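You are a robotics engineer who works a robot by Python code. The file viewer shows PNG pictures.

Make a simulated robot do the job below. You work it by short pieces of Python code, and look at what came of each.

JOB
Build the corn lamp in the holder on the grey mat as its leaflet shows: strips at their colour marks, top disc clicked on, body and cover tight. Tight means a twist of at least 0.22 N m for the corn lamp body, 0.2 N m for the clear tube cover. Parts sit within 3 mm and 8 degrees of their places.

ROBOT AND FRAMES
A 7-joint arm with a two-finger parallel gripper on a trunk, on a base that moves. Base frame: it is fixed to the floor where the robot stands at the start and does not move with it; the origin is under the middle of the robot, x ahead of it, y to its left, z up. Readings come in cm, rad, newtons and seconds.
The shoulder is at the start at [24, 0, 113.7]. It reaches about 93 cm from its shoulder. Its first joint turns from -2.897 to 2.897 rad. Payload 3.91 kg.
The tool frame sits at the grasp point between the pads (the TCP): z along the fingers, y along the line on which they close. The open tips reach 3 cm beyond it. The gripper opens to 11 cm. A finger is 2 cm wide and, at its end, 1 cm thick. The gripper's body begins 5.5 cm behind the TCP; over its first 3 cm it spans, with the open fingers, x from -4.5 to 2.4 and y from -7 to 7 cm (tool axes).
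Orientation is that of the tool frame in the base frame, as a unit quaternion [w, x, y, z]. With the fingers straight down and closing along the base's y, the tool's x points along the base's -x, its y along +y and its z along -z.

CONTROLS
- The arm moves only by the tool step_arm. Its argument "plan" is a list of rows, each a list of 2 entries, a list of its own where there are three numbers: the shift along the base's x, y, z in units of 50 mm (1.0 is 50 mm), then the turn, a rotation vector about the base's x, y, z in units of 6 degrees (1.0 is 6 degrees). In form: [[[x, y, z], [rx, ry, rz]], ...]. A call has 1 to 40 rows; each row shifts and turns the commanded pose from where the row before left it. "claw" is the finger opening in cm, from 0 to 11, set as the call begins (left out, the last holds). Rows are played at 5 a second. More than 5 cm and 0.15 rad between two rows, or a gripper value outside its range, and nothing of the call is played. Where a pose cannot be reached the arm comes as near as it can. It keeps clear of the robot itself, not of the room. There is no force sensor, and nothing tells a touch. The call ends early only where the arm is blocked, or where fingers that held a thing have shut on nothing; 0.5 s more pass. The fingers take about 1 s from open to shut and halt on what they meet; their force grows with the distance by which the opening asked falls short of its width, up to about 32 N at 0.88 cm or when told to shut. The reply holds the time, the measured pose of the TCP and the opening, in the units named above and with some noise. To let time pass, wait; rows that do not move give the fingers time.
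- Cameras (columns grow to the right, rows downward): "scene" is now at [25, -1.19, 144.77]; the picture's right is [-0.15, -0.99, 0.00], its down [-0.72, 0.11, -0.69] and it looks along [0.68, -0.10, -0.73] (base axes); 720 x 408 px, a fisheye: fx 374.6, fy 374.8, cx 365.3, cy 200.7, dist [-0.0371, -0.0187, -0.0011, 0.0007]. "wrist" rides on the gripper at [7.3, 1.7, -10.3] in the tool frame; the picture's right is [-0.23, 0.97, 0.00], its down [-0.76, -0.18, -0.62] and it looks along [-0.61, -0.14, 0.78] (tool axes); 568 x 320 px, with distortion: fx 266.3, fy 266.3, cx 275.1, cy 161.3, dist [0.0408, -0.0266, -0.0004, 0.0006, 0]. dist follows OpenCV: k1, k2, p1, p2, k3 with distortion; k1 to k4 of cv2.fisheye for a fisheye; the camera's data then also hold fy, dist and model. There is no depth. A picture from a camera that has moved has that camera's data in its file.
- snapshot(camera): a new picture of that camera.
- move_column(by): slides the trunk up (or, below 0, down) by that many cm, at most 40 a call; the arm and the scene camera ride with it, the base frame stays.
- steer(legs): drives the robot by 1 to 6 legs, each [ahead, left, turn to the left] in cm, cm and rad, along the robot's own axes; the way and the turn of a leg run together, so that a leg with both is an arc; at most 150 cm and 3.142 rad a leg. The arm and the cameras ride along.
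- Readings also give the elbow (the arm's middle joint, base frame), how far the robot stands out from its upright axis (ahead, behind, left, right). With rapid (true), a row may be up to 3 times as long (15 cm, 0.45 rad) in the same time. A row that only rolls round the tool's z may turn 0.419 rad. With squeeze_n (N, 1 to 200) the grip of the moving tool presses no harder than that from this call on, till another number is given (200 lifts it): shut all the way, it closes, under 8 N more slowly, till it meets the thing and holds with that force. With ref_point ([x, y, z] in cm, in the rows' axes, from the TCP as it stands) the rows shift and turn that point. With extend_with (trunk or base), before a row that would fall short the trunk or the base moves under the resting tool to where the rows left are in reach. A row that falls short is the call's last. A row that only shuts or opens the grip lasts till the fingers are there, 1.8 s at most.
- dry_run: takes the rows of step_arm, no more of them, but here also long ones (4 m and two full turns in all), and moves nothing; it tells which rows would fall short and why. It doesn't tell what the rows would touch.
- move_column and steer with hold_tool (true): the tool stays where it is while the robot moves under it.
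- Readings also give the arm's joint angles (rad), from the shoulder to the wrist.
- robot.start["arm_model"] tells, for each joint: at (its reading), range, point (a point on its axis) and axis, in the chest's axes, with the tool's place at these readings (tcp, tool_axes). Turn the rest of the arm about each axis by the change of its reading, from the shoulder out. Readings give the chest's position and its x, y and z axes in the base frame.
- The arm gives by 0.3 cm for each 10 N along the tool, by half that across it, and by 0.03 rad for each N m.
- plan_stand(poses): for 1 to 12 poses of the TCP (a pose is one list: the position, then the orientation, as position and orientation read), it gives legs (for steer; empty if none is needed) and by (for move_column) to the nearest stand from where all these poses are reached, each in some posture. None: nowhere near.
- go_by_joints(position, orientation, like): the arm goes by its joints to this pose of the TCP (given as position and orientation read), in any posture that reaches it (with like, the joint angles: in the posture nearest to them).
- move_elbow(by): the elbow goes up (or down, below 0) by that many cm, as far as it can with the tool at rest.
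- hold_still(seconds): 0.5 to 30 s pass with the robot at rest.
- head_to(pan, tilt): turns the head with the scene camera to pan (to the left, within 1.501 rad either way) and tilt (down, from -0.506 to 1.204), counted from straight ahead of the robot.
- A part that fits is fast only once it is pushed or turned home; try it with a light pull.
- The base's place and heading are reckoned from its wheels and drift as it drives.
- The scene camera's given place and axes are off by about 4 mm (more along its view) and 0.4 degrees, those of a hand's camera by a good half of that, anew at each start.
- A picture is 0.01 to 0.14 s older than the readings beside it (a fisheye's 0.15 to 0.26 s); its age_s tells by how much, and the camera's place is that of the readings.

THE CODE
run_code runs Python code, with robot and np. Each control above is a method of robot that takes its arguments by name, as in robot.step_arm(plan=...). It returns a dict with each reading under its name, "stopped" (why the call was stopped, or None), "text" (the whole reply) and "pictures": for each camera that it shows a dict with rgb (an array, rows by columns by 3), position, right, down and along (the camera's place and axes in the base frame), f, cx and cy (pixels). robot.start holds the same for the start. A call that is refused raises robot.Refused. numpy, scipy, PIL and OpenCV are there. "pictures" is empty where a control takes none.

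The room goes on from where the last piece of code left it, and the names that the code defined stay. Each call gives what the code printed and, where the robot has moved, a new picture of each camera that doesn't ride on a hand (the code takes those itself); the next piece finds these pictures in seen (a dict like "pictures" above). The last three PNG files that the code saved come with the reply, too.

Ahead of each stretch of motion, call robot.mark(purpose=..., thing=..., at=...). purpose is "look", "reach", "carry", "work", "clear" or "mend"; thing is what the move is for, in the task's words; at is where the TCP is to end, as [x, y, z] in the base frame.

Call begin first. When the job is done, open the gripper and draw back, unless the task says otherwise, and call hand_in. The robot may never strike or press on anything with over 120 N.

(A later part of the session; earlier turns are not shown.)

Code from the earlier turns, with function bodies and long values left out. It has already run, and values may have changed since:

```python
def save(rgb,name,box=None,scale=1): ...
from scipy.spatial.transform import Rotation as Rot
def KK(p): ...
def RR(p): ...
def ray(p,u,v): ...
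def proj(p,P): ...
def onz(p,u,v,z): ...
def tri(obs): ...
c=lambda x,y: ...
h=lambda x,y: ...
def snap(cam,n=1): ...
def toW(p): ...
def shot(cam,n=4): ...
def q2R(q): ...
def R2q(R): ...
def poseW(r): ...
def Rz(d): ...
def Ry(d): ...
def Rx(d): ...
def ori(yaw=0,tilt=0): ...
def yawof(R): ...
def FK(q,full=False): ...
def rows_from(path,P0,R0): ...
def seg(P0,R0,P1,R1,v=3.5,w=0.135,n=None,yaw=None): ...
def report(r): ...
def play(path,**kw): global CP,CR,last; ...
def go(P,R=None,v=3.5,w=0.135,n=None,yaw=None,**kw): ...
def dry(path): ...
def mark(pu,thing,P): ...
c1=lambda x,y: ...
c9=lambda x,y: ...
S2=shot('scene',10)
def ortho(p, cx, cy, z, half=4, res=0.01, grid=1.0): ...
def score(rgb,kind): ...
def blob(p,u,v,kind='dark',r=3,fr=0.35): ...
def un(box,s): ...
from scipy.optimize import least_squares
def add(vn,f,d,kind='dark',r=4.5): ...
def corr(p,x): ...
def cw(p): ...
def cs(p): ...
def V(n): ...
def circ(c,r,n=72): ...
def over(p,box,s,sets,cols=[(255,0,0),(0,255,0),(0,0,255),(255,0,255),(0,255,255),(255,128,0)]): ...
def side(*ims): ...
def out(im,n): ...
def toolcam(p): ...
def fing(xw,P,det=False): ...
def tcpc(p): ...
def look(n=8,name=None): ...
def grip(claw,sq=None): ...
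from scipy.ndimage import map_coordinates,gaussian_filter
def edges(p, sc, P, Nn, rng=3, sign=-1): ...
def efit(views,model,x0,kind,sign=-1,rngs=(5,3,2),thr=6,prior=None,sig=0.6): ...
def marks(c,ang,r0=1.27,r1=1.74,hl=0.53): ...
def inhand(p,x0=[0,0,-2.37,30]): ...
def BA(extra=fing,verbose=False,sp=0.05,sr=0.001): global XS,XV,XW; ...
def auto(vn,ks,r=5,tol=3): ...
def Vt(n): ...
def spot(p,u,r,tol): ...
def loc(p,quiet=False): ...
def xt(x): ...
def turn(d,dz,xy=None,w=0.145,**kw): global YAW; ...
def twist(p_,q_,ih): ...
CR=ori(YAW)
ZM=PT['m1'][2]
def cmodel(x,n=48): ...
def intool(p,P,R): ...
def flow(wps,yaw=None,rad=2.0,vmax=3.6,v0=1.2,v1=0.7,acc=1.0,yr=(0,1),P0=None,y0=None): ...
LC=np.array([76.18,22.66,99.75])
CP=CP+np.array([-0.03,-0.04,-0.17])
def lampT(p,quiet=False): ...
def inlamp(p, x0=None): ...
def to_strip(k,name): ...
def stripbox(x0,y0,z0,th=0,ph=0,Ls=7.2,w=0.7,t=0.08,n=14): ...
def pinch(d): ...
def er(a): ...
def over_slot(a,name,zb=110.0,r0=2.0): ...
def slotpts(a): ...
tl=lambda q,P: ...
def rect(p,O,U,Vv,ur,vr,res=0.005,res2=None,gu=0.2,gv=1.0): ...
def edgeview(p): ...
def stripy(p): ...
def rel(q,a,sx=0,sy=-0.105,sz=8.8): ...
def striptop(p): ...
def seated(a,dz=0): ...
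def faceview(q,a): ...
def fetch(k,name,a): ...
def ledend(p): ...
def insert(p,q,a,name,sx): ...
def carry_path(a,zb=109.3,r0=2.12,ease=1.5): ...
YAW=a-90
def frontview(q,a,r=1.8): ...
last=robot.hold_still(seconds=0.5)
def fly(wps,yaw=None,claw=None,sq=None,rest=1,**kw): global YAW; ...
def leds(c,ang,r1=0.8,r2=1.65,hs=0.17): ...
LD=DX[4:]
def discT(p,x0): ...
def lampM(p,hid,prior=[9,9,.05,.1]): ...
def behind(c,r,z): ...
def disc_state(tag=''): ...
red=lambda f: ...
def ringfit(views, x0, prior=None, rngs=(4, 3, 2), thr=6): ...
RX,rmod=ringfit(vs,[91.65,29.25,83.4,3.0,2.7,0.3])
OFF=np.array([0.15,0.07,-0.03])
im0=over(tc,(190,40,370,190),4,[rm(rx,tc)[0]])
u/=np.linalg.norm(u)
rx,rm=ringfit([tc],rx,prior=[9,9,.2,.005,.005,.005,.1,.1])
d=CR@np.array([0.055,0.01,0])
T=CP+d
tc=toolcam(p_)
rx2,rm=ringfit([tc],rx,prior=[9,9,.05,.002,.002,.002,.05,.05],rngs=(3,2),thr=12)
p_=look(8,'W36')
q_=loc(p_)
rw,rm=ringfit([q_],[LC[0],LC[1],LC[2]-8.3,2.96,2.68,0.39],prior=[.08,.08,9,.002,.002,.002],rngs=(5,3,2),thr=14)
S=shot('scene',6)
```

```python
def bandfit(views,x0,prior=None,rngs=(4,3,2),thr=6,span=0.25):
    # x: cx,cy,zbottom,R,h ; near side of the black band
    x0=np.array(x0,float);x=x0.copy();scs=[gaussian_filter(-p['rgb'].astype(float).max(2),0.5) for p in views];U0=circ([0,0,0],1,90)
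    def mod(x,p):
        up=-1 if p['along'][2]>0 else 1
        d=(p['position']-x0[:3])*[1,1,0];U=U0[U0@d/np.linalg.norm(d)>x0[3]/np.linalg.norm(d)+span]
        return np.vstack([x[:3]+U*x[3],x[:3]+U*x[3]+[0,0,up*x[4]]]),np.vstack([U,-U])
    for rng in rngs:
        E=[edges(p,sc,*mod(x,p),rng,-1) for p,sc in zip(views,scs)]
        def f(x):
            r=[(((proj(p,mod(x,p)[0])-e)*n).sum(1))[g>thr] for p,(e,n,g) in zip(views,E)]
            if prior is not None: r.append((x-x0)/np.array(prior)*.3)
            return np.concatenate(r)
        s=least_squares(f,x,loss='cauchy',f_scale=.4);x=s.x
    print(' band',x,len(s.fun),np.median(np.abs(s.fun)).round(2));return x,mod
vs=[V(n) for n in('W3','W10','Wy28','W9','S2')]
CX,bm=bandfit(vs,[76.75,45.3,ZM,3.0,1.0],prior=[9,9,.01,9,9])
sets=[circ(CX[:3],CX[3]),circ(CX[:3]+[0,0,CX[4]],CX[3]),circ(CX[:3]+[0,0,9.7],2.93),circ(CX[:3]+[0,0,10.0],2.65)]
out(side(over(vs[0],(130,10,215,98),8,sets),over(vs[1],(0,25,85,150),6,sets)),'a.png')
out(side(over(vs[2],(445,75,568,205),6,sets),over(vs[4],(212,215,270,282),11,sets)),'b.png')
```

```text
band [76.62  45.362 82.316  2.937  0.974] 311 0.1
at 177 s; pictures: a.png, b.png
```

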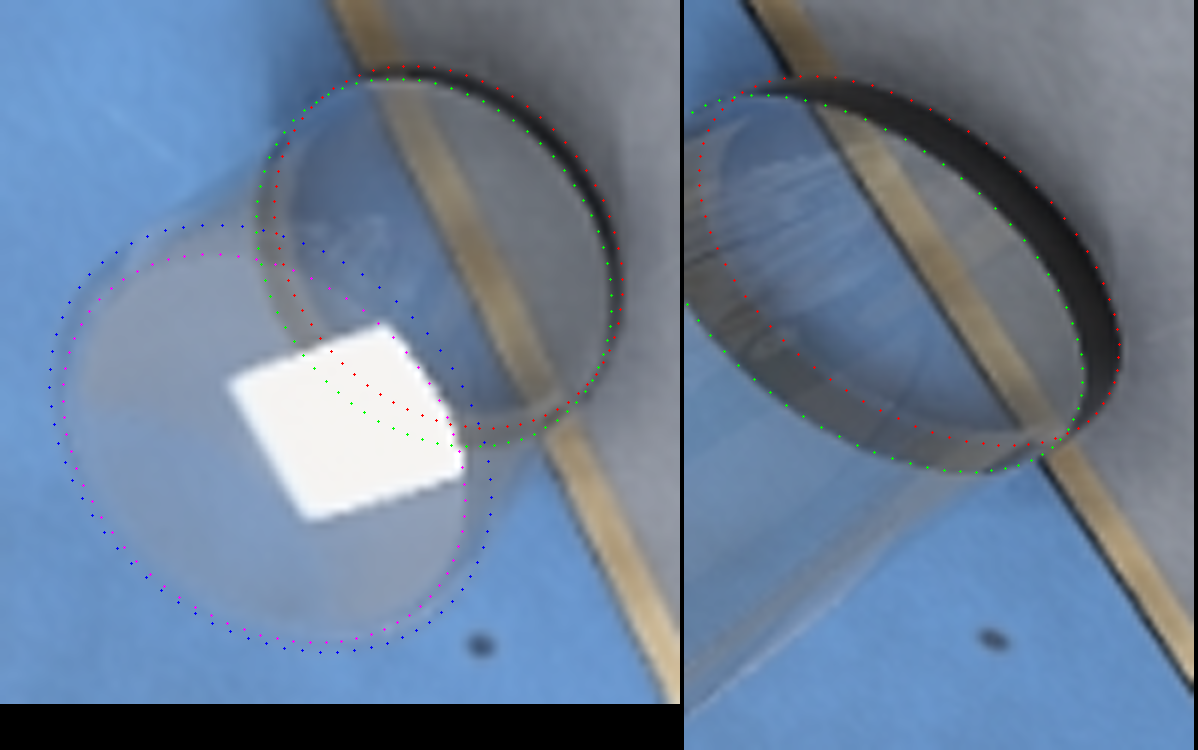

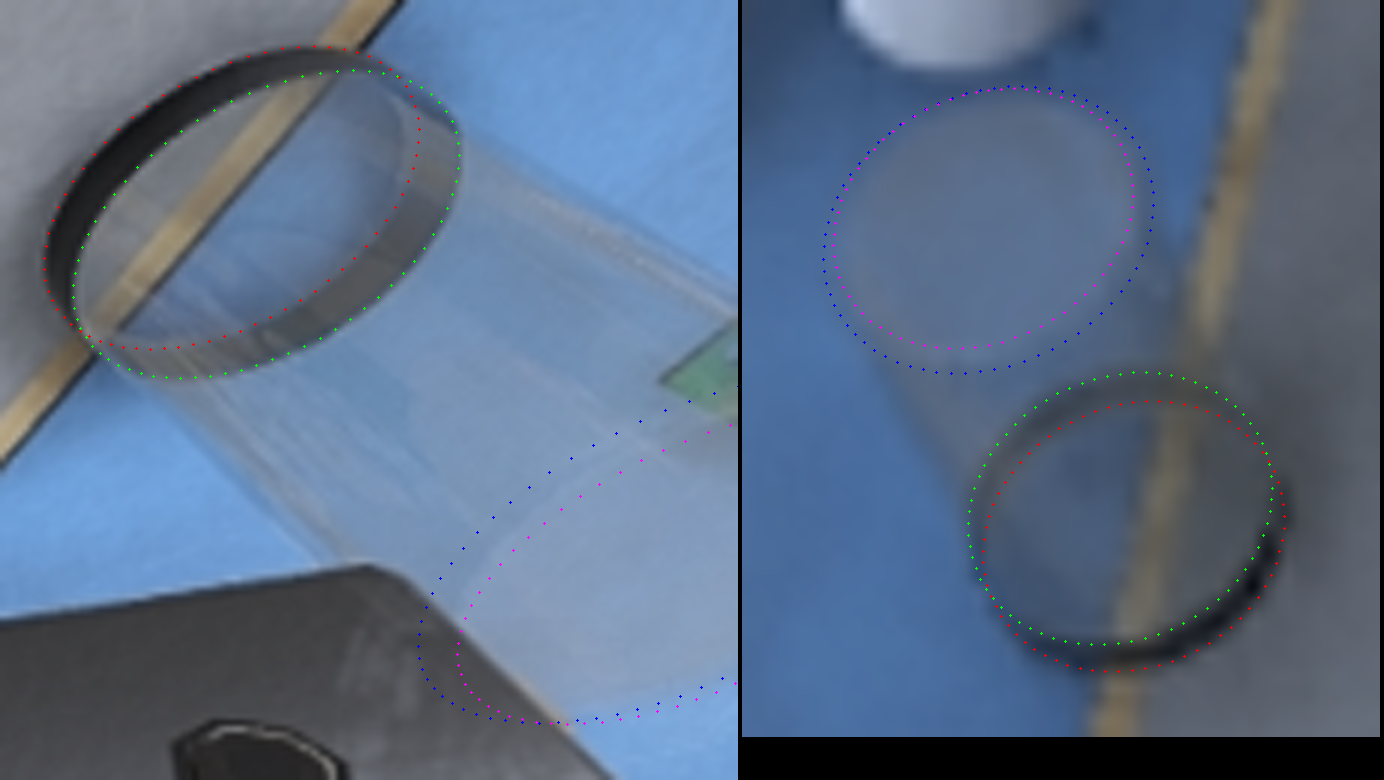

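```python
OFF=np.array([0.14,0.09,-0.12])
T=np.array([CX[0],CX[1],90.3])+OFF
mark('reach','clear tube cover',T)
fly([[CP[0],CP[1],105.6],[T[0],T[1],101],T],yaw=286,yr=(0.22,0.8),rad=[1.6,4.5],v1=0.8)
p_=look(8,'W37');q_=loc(p_)
e=q_['R'].T@(CX[:3]-q_['P']);print(e)
tc=toolcam(p_);bx,bm=bandfit([tc],[*e,*CX[3:]],prior=[9,9,.02,.003,.003])
out(over(tc,(190,0,370,215),5,[circ(bx[:3],bx[3]),circ(bx[:3]-[0,0,bx[4]],bx[3]),circ(bx[:3]-[0,0,9.9],2.62)]),'a.png')
```

```text
t 180.9 P [76.64 45.53 90.13] err [-0.12  0.08 -0.05] yaw -74.3 rerr [-0.21  0.1  -0.28] open 7.45 q [-1.531, 1.682, 1.74, 1.96, 1.527, 1.372, -2.258] elb [ 43.   56.6 117.8]  
 cam-TCP [76.75 45.4  90.17] err [-0.01 -0.05 -0.01] rerr [-0.29  0.18 -0.37]
 loc ['m8'] res 0.05 TCP [76.64 45.43 90.19] err [-0.11 -0.02  0.01] rerr [-0.28  0.2  -0.37]
[-0.03  -0.006  7.871]
 band [0.009 0.002 7.869 2.937 0.975] 55 0.1
at 181 s; pictures: scene, a.png
```

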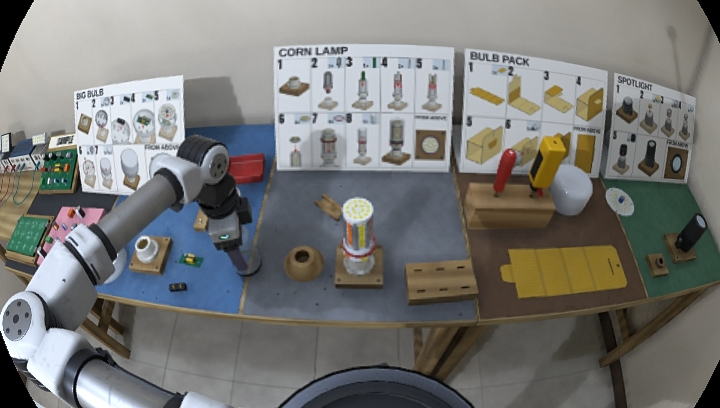

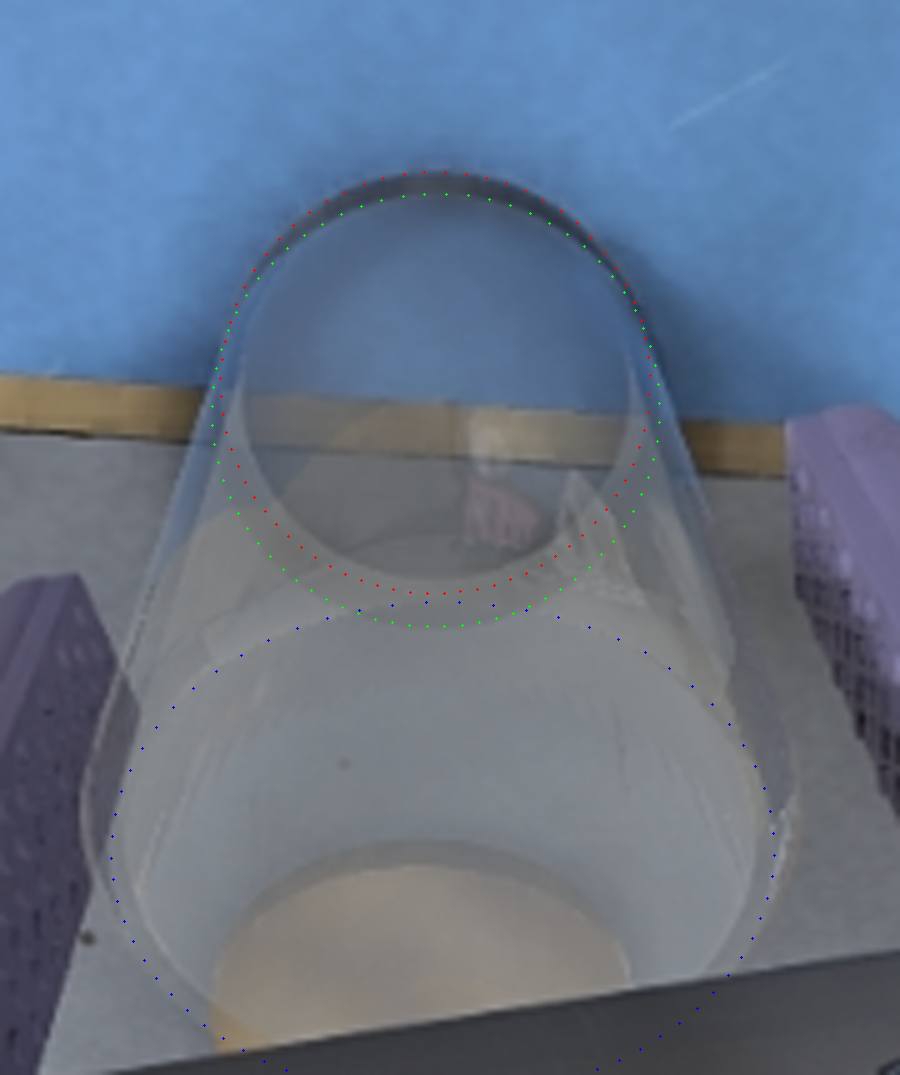

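```python
play([(CP,CR)]*7,claw=0,squeeze_n=14)
if last['opening']>5.9: play([(CP,CR)]*2)
assert 5.5<last['opening']<5.95
def coverT(p,x0=[0,0,7.87]):
    return bandfit([toolcam(p)],[*x0[:3],*CX[3:]],prior=[9,9,.02,.003,.003],rngs=(3,2))[0]
T=np.array([LC[0],LC[1],109.6])+OFF
mark('carry','clear tube cover',[LC[0],LC[1],99.9])
u=(CP-T)*[1,1,0];u/=np.linalg.norm(u)
fly([[CP[0],CP[1],100],T+u*8+[0,0,1.3],T],rad=[5,3.5],v0=0.9,vmax=3.4)
p_=look(8,'W38');q_=loc(p_);tc=toolcam(p_)
bx=coverT(p_);dx=discT(p_,[0,0,q_['P'][2]-100.64,(30.25+286-228.1)%60])
out(over(tc,(200,0,360,170),6,[circ(bx[:3],bx[3]),circ(bx[:3]-[0,0,bx[4]],bx[3]),circ(dx[:3]+[0,0,.08],2.38),leds(dx[:3],dx[3],*LD)[0][1::3]]),'a.png')
S=shot('scene',6);out(over(cs(S),(315,140,400,265),7,[]),'b.png')
```

```text
t 183.5 P [76.54 45.49 90.13] err [-0.22  0.04 -0.05] yaw -74.2 rerr [-0.21  0.1  -0.2 ] open 5.87 q [-1.532, 1.684, 1.74, 1.962, 1.525, 1.372, -2.262] elb [ 43.1  56.8 117.7]  
t 186.9 P [ 76.08  22.64 109.49] err [-0.24 -0.11  0.01] yaw -74.1 rerr [-0.1   0.05 -0.12] open 5.87 q [-1.208, 1.969, 1.33, 2.122, 1.11, 1.555, -2.808] elb [ 52.7  50.5 129. ]  
 cam-TCP [ 76.12  22.6  109.49] err [-0.2  -0.15  0.01] rerr [-0.02 -0.04 -0.11]
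 loc ['m10'] res 0.07 TCP [ 76.14  22.68 109.48] err [-0.18 -0.07 -0.  ] rerr [ 0.01 -0.05 -0.1 ]
 band [0.015 0.015 7.876 2.936 0.975] 54 0.11
 disc in tool [ 0.002  0.031  8.898 28.105] 216 0.1
at 187 s; pictures: scene, a.png, b.png
```

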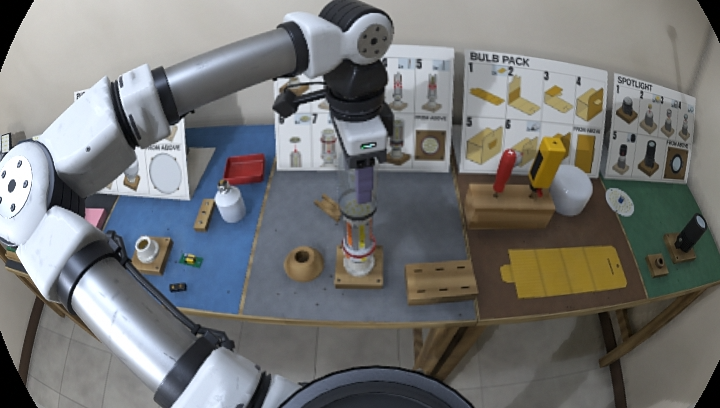

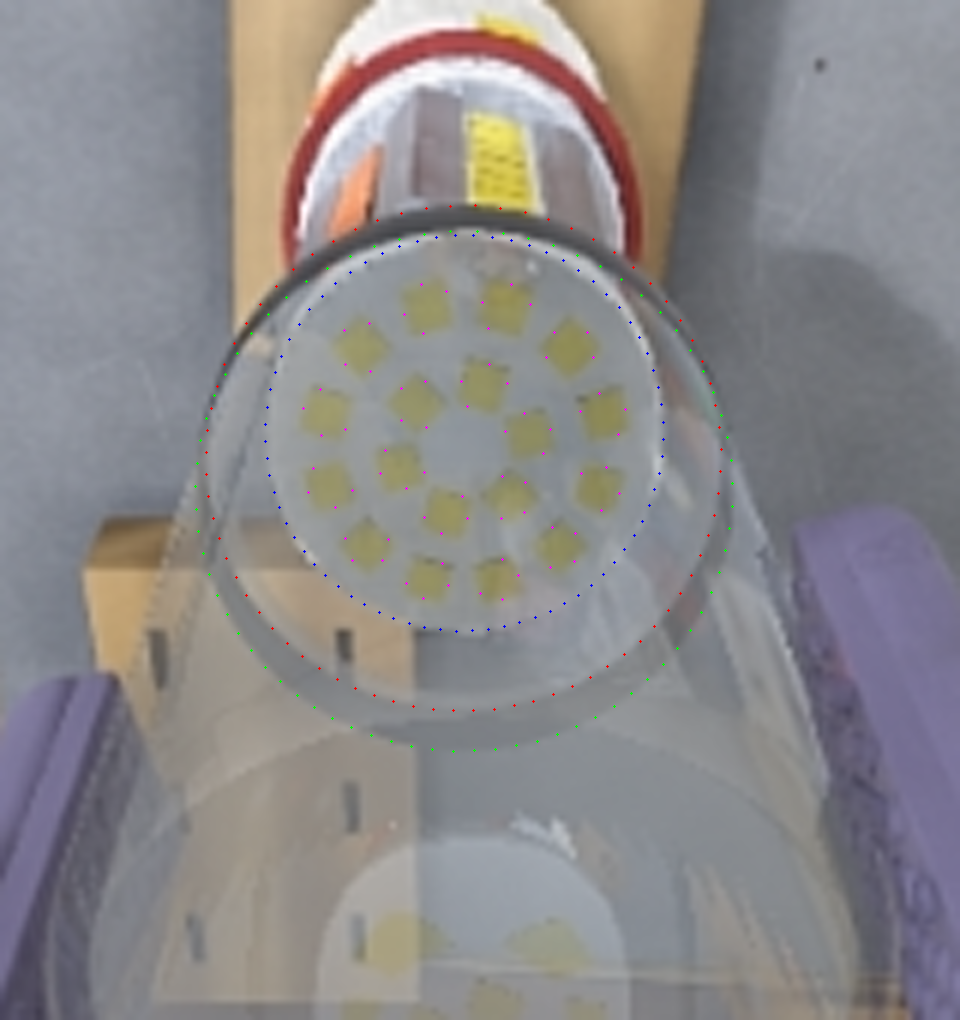

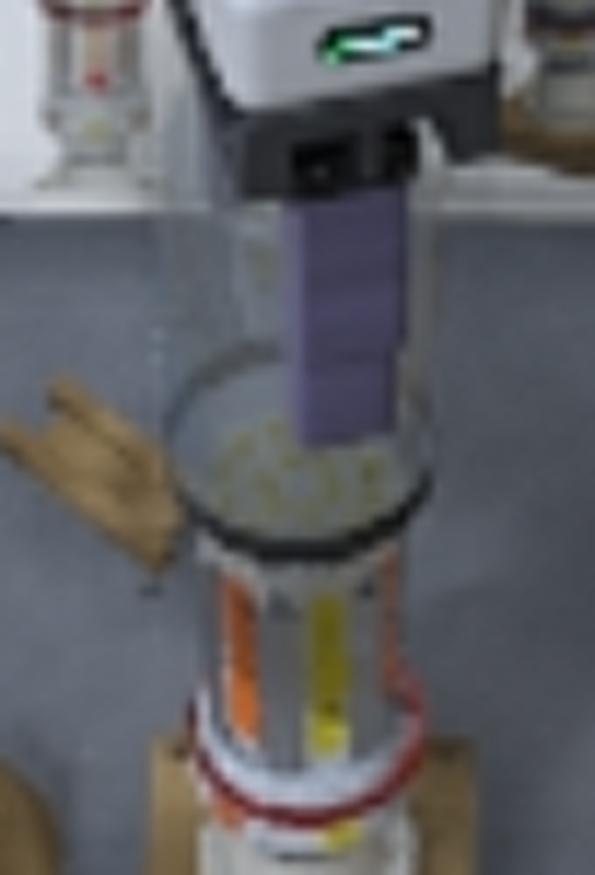

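```python
def cover_state():
    p=look(4);q=loc(p);b=coverT(p);B_=q['P']+q['R']@b[:3];print(' cover rim rel lamp',B_-LC);return p,q,b
T=CP.copy();T[2]=99.8
fly([T],v0=0.8,vmax=1.2,v1=0.3,acc=0.35)
for i in range(4):
    p_,q_,bx=cover_state()
    if q_['P'][2]-CP[2]>0.25 and poseW(last)[0][2]-CP[2]>0.16: break
    if i<3: play([(CP+[0,0,-0.15],CR),(CP+[0,0,-0.3],CR)])
out(over(q_,(190,0,370,215),5,[]),'a.png')
S=shot('scene',6);out(over(cs(S),(320,185,400,285),8,[]),'b.png')
```

```text
t 189.2 P [76.06 22.83 99.94] err [-0.26  0.08  0.14] yaw -74.1 rerr [-0.1   0.05 -0.12] open 5.87 q [-1.176, 1.874, 1.539, 2.206, 1.306, 1.417, -2.864] elb [ 54.6  51.3 124.9]  
 cam-TCP [ 76.18  22.76 100.  ] err [-0.14  0.01  0.2 ] rerr [ 0.1   0.09 -0.07]
 loc ['m10'] res 0.06 TCP [ 76.2   22.7  100.02] err [-0.12 -0.05  0.22] rerr [ 0.07  0.07 -0.08]
 band [-0.009 -0.     7.872  2.937  0.974] 46 0.28
 cover rim rel lamp [ 0.013  0.038 -7.601]
t 189.8 P [76.05 22.83 99.94] err [-0.27  0.08  0.44] yaw -74.1 rerr [-0.1   0.05 -0.12] open 5.87 q [-1.176, 1.874, 1.541, 2.206, 1.306, 1.417, -2.862] elb [ 54.6  51.3 124.9]  
 cam-TCP [ 76.17  22.76 100.  ] err [-0.15  0.01  0.5 ] rerr [ 0.08  0.06 -0.08]
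 loc ['m10'] res 0.05 TCP [ 76.19  22.71 100.02] err [-0.13 -0.04  0.52] rerr [ 0.06  0.05 -0.08]
 band [-0.006  0.002  7.872  2.937  0.974] 45 0.23
 cover rim rel lamp [ 0.01   0.053 -7.602]
at 190 s; pictures: scene, a.png, b.png
```

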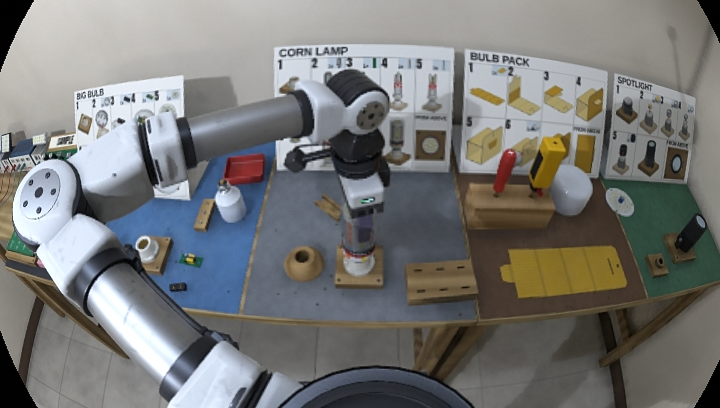

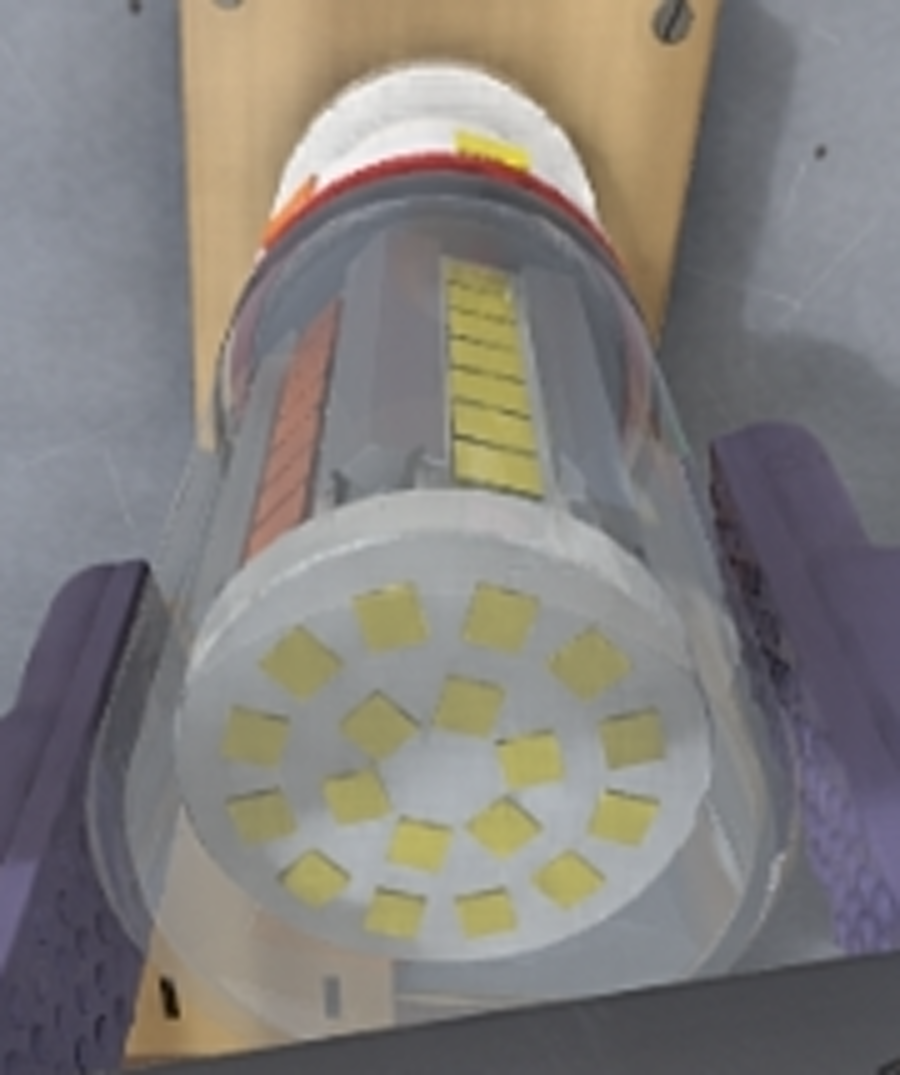

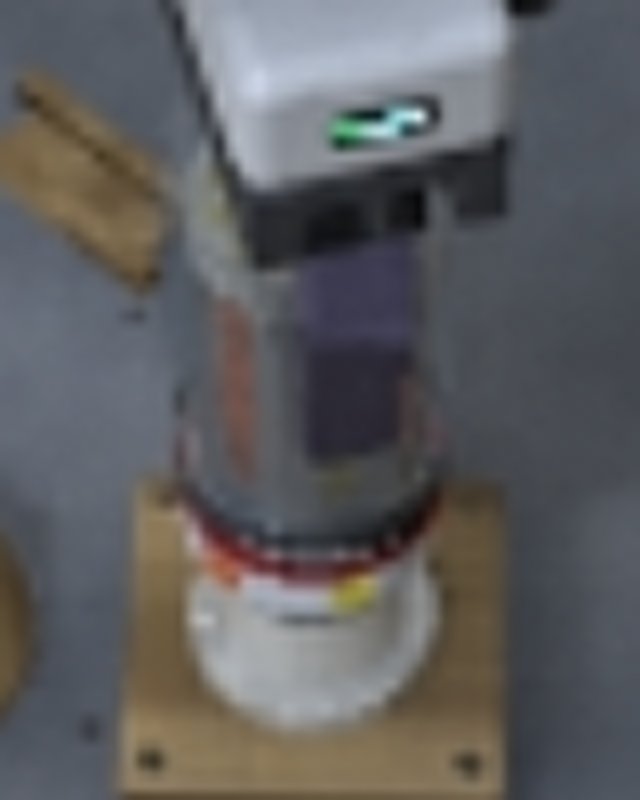

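```python
def screw_state(p=None):
    p=p or look(4);P,R=tcpc(p);y=YAW+np.degrees(Rot.from_matrix(R@CR.T).as_rotvec())[2]
    x=discT(p,[0,0,P[2]-100.63,30.25+y-228.0]);b=coverT(p)
    lag=x[3]-30.25+228.0-YAW
    print(' == YAW',YAW,'disc z in tool %.3f'%x[2],'lag cam %.2f'%lag,'lag read %.2f'%np.degrees(Rot.from_matrix(poseW(last)[1]@CR.T).as_rotvec())[2]);return p,x,lag
_,x0_,_=screw_state(p_)
mark('work','clear tube cover',[LC[0],LC[1],99.2])
turn(180,-0.02,[76.30,22.72])
p_,x_,lag=screw_state();print('sunk',x0_[2]-x_[2])
out(over(cw(p_),(190,0,370,215),4,[]),'a.png')
```

```text
disc in tool [-0.017  0.016 -0.568 88.118] 216 0.1
 band [-0.006  0.002  7.872  2.937  0.974] 45 0.23
 == YAW 286 disc z in tool -0.568 lag cam -0.13 lag read -0.12
t 194.6 P [76.08 22.74 99.68] err [-0.22  0.02  0.16] yaw 106.0 rerr [-0.05 -0.1   0.04] open 5.87 q [-1.155, 1.648, 1.429, 2.208, 1.424, 1.639, 0.227] elb [ 55.5  52.1 117.5]  
 cam-TCP [76.19 22.54 99.85] err [-0.11 -0.18  0.33] rerr [ 0.01 -0.15  0.03]
 disc in tool [ -0.018   0.012  -0.728 -91.638] 216 0.1
 band [-0.009  0.021  7.872  2.937  0.975] 34 0.13
 == YAW 106 disc z in tool -0.728 lag cam 0.11 lag read 0.04
sunk 0.15991265550574008
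at 195 s; pictures: scene, a.png
```

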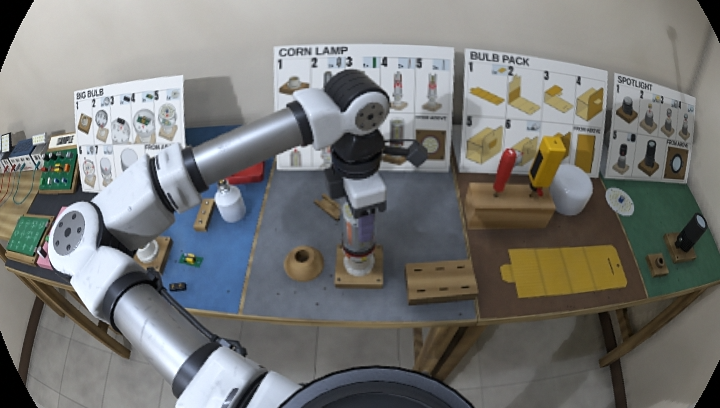

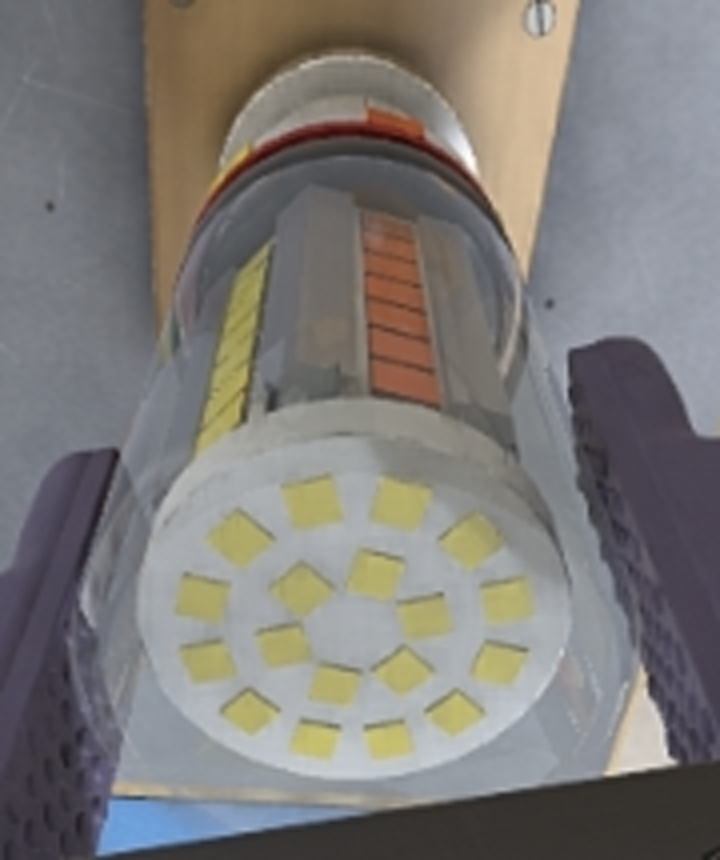

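```python
TOT=180
def step(d):
    global TOT,p_,x_,lag
    turn(d,d/360*0.31);TOT+=d
    p_,x_,lag=screw_state();print('  total',TOT)
    return lag>0.5 or last['stopped']
def regrip(d):
    global YAW,p_,x_,lag
    grip(7.0,14);YAW+=d
    play(seg(CP,CR,CP,ori(YAW),yaw=d,w=0.41))
    grip(0,14)
    if last['opening']>5.92: play([(CP,CR)])
    p_=look(4);P,R=tcpc(p_);x_=discT(p_,[0,0,P[2]-100.63,30.25+YAW-228.0])
if not step(156):
    print('sunk',x0_[2]-x_[2]);S_a=x0_[2]-x_[2]
    regrip(335);x1_=x_.copy()
    for d in (110,100):
        if step(d): break
    print('sunk',S_a+x1_[2]-x_[2])
out(over(cw(p_),(190,0,370,215),4,[]),'a.png')
S=shot('scene',6);out(over(cs(S),(320,185,400,285),8,[]),'b.png')
```

```text
t 198.8 P [76.02 22.78 99.72] err [-0.28  0.06  0.33] yaw -49.6 rerr [0.   0.   0.36] open 5.87 q [-1.145, 1.574, 1.4, 2.208, 1.464, 1.707, 2.939] elb [ 55.9  52.3 114.5]  
 cam-TCP [76.16 22.76 99.77] err [-0.14  0.04  0.38] rerr [ 0.04 -0.01  0.28]
 disc in tool [  -0.005    0.016   -0.858 -247.411] 216 0.19
 band [-0.008  0.01   7.871  2.937  0.975] 42 0.15
 == YAW -50 disc z in tool -0.858 lag cam 0.34 lag read 0.36
  total 336
sunk 0.2897559535038191
t 199.7 P [76.08 22.67 99.24] err [-0.22 -0.05 -0.15] yaw -50.1 rerr [ 0.11 -0.03 -0.05] open 6.98 q [-1.147, 1.571, 1.407, 2.211, 1.471, 1.702, 2.941] elb [ 56.   52.6 114.8]  
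t 203.2 P [76.1  22.72 99.22] err [-0.2  -0.   -0.17] yaw -74.9 rerr [ 0.05 -0.15  0.07] open 6.98 q [-1.175, 1.944, 1.593, 2.213, 1.281, 1.333, -2.834] elb [ 54.5  50.3 127.6]  
t 204.5 P [76.12 22.65 99.22] err [-0.18 -0.07 -0.17] yaw -75.3 rerr [ 0.1  -0.05 -0.26] open 5.87 q [-1.173, 1.93, 1.585, 2.211, 1.286, 1.349, -2.833] elb [ 54.3  50.6 126.8]  
 cam-TCP [76.11 22.63 99.33] err [-0.19 -0.09 -0.06] rerr [ 0.03 -0.   -0.21]
 disc in tool [ 0.089  0.018 -1.261 87.022] 216 0.11
t 207.7 P [75.88 22.62 99.26] err [-0.42 -0.1  -0.03] yaw 174.8 rerr [-0.02  0.11 -0.25] open 5.87 q [-1.169, 1.759, 1.504, 2.213, 1.379, 1.511, -0.953] elb [ 54.7  52.2 121.4]  
 cam-TCP [76.15 22.69 99.23] err [-0.15 -0.03 -0.06] rerr [-0.02 -0.01 -0.24]
 disc in tool [  0.081   0.015  -1.34  -23.012] 216 0.11
 band [-0.002 -0.005  7.867  2.938  0.975] 39 0.17
 == YAW 175 disc z in tool -1.340 lag cam -0.26 lag read -0.25
  total 446
t 210.7 P [76.02 22.71 99.15] err [-0.28 -0.01 -0.05] yaw 74.8 rerr [ 0.08  0.09 -0.21] open 5.87 q [-1.157, 1.651, 1.456, 2.211, 1.438, 1.618, 0.775] elb [ 55.3  52.3 117.4]  
 cam-TCP [76.16 22.71 99.16] err [-0.14 -0.01 -0.04] rerr [-0.   -0.02 -0.18]
 disc in tool [   0.069    0.019   -1.429 -123.053] 216 0.1
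 band [ 0.    -0.009  7.865  2.938  0.975] 40 0.11
 == YAW 75 disc z in tool -1.429 lag cam -0.30 lag read -0.21
  total 546
sunk 0.4579449831548935
at 211 s; pictures: scene, a.png, b.png
```

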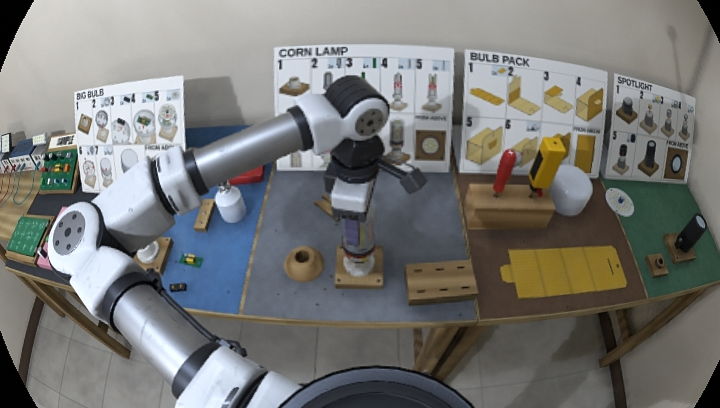

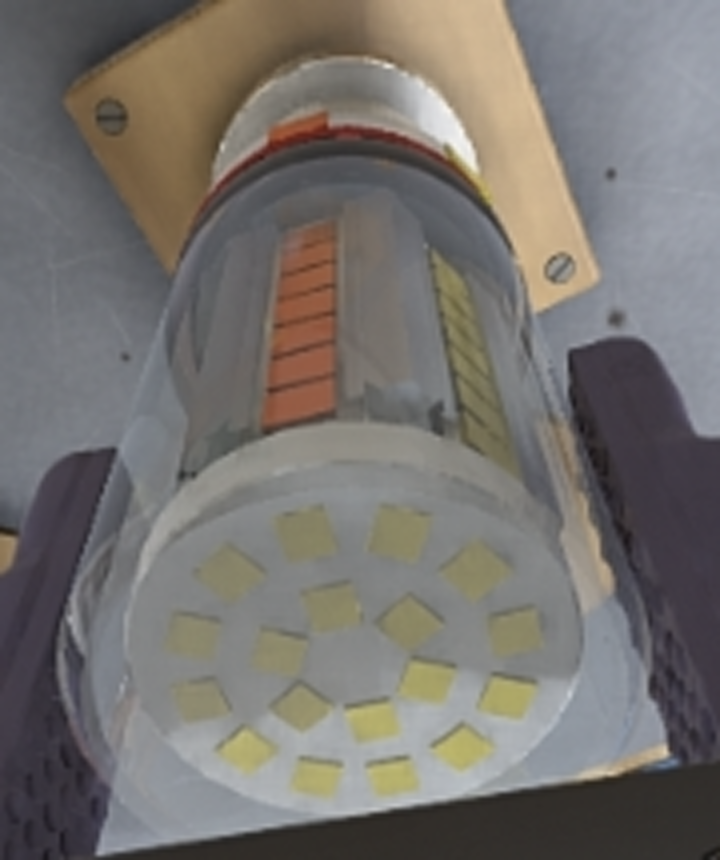

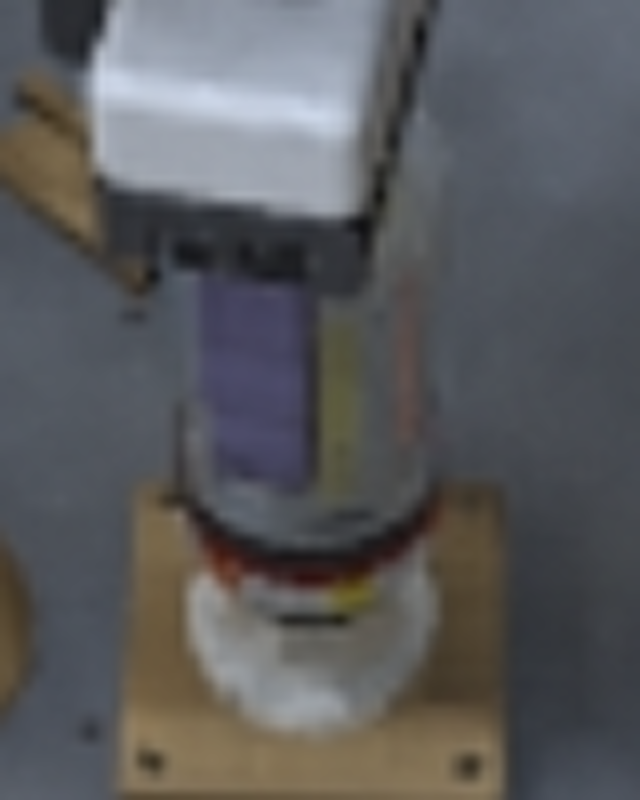

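```python
tight=False
for d in (60,66):
    if step(d): tight=True;break
S_b=S_a+x1_[2]-x_[2];print('sunk',S_b)
if not tight:
    regrip(300);x2_=x_.copy()
    for d in (52,45,45,45,45):
        if step(d): tight=True;break
    print('sunk',S_b+x2_[2]-x_[2])
out(over(cw(p_),(190,0,370,215),4,[]),'a.png')
S=shot('scene',6);out(over(cs(S),(320,185,400,285),8,[]),'b.png')
```

```text
t 212.8 P [76.06 22.68 99.1 ] err [-0.24 -0.04 -0.05] yaw 14.7 rerr [ 0.07  0.14 -0.28] open 5.87 q [-1.152, 1.602, 1.429, 2.211, 1.461, 1.667, 1.815] elb [ 55.8  52.3 115.8]  
 cam-TCP [76.23 22.55 99.17] err [-0.07 -0.17  0.02] rerr [ 0.11 -0.11 -0.19]
 disc in tool [   0.083    0.023   -1.48  -182.841] 216 0.2
 band [ 0.006 -0.009  7.864  2.938  0.975] 45 0.14
 == YAW 15 disc z in tool -1.480 lag cam -0.09 lag read -0.28
  total 606
t 214.7 P [76.12 22.65 99.02] err [-0.18 -0.07 -0.08] yaw -50.9 rerr [-0.14 -0.08  0.12] open 5.87 q [-1.143, 1.559, 1.401, 2.211, 1.48, 1.714, 2.96] elb [ 55.8  52.4 114.3]  
 cam-TCP [76.16 22.65 99.08] err [-0.14 -0.07 -0.02] rerr [-0.01 -0.09 -0.12]
 disc in tool [   0.091    0.02    -1.541 -248.7  ] 216 0.19
 band [ 0.01  -0.019  7.863  2.938  0.976] 55 0.33
 == YAW -51 disc z in tool -1.541 lag cam 0.05 lag read 0.12
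  total 672
sunk 0.5702268543040899
t 215.5 P [76.17 22.65 98.81] err [-0.13 -0.07 -0.29] yaw -51.1 rerr [ 0.    0.   -0.13] open 6.99 q [-1.145, 1.557, 1.403, 2.211, 1.482, 1.712, 2.962] elb [ 55.8  52.4 114.3]  
t 218.6 P [76.19 22.7  98.76] err [-0.11 -0.02 -0.34] yaw -110.9 rerr [-0.24  0.08  0.11] open 6.99 q [-1.171, 1.848, 1.559, 2.211, 1.337, 1.414, -2.229] elb [ 54.6  51.6 124.2]  
t 219.7 P [76.17 22.7  98.76] err [-0.13 -0.02 -0.34] yaw -110.9 rerr [-0.24  0.08  0.11] open 5.93 q [-1.173, 1.848, 1.559, 2.211, 1.337, 1.415, -2.231] elb [ 54.6  51.6 124.2]  
t 220.0 P [76.17 22.7  98.76] err [-0.13 -0.02 -0.34] yaw -110.9 rerr [-0.24  0.08  0.11] open 5.93 q [-1.173, 1.848, 1.559, 2.211, 1.337, 1.415, -2.231] elb [ 54.6  51.6 124.2]  
 cam-TCP [75.99 22.63 98.91] err [-0.31 -0.09 -0.19] rerr [-0.07  0.18  0.19]
 disc in tool [ 0.022  0.017 -1.707 51.365] 206 0.19
t 221.8 P [76.06 22.68 98.77] err [-0.24 -0.04 -0.28] yaw -162.6 rerr [-0.11 -0.04  0.36] open 5.93 q [-1.169, 1.775, 1.52, 2.211, 1.374, 1.489, -1.342] elb [ 55.2  51.8 121.8]  
 cam-TCP [76.14 22.58 98.96] err [-0.16 -0.14 -0.09] rerr [-0.01  0.13  0.37]
 disc in tool [-0.004  0.018 -1.728 -0.386] 203 0.1
 band [0.03  0.039 7.872 2.937 0.975] 36 0.1
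 == YAW 197 disc z in tool -1.728 lag cam 0.36 lag read 0.36
  total 724
t 223.5 P [76.03 22.66 98.79] err [-0.27 -0.06 -0.22] yaw 153.2 rerr [0.  0.  1.2] open 5.92 q [-1.166, 1.717, 1.492, 2.213, 1.407, 1.545, -0.583] elb [ 55.5  52.2 119.8]  
 cam-TCP [76.13 22.65 98.93] err [-0.17 -0.07 -0.08] rerr [0.05 0.07 1.11]
 disc in tool [  0.027   0.019  -1.707 -44.544] 204 0.2
 band [0.053 0.024 7.871 2.937 0.975] 33 0.07
 == YAW 152 disc z in tool -1.707 lag cam 1.21 lag read 1.20
  total 769
sunk 0.5705159804122497
at 224 s; pictures: scene, a.png, b.png
```

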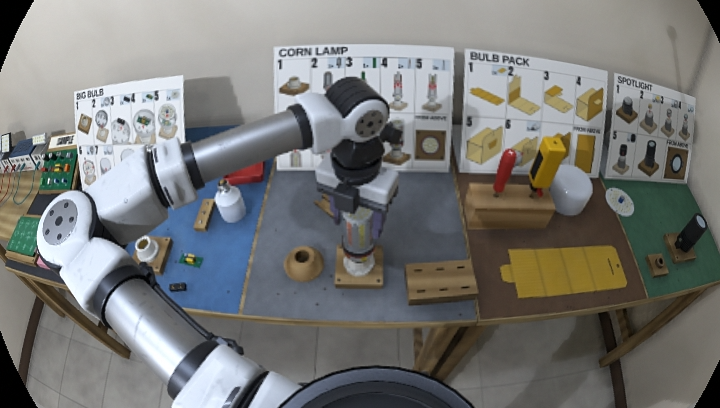

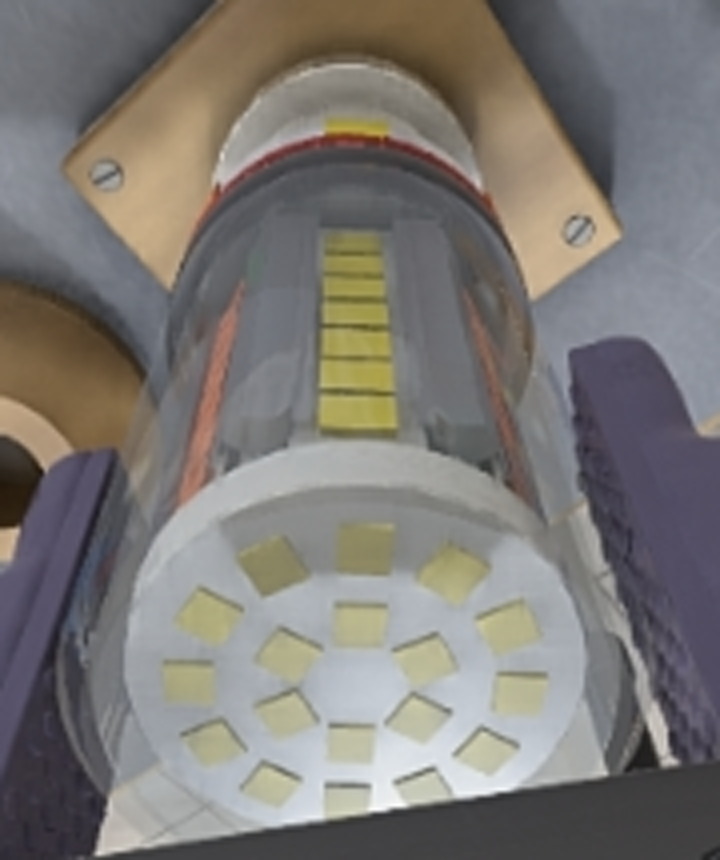

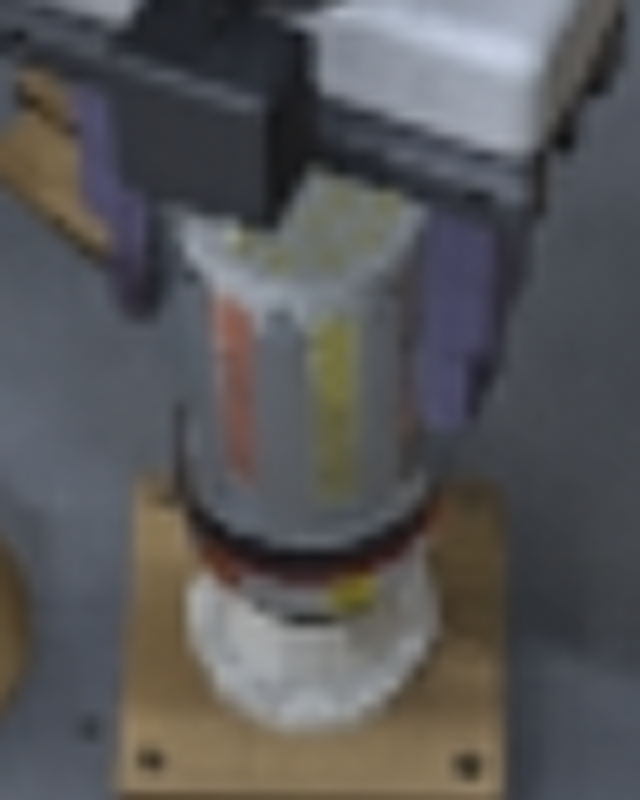

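```python
T=np.array([74.0,31.5,113.5])
mark('clear','clear tube cover',T)
grip(10.0,200)
p_=look(4);P,R=tcpc(p_);x_=discT(p_,[0,0,P[2]-100.63,30.25+YAW-228.0]);print('lag after release',x_[3]-30.25+228-YAW)
q_=loc(p_)
fly([[CP[0],CP[1],108.5],T],rad=2.5,v1=1.0)
pf=look(8,'W40');qf=loc(pf);S=shot('scene',10)
save(pf['rgb'],'a.png',None,2.2)
out(np.vstack([over(cs(S2),(200,150,490,320),4,[]),over(cs(S),(200,150,490,320),4,[])]),'b.png')
out(side(over(cs(S),(325,185,395,290),9,[]),over(cs(S),(325,185,395,290),9,[circ(LC-[0,0,8.2],2.94),circ(LC-[0,0,7.23],2.94),circ(LC+[0,0,1.7],2.62)]),over(cs(S),(378,110,452,170),9,[])),'c.png')
```

```text
t 224.7 P [76.03 22.66 98.79] err [-0.27 -0.06 -0.22] yaw 151.9 rerr [ 0.    0.   -0.08] open 10.03 q [-1.166, 1.716, 1.492, 2.213, 1.407, 1.546, -0.564] elb [ 55.5  52.2 119.8]  
 cam-TCP [76.29 22.74 98.85] err [-0.01  0.02 -0.17] rerr [ 0.12 -0.03  0.03]
 disc in tool [  0.026   0.016  -1.708 -45.728] 208 0.19
lag after release 0.021987287670270916
 loc ['sNR', 'm12'] res 0.36 TCP [76.15 22.73 98.91] err [-0.15  0.01 -0.11] rerr [ 0.05  0.05 -0.11]
t 227.1 P [ 73.71  31.44 113.3 ] err [-0.29 -0.06 -0.2 ] yaw 151.9 rerr [ 0.    0.   -0.08] open 10.03 q [-1.412, 1.868, 1.175, 2.093, 1.11, 1.745, -0.293] elb [ 46.2  53.8 126.1]  
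 cam-TCP [ 73.85  31.45 113.48] err [-0.15 -0.05 -0.02] rerr [ 0.09  0.02 -0.02]
 loc ['m4', 'm5', 'm6', 'm8', 'm9'] res 0.18 TCP [ 73.84  31.38 113.42] err [-0.16 -0.12 -0.08] rerr [ 0.04  0.01 -0.  ]
at 227 s; pictures: scene, a.png, b.png, c.png
```

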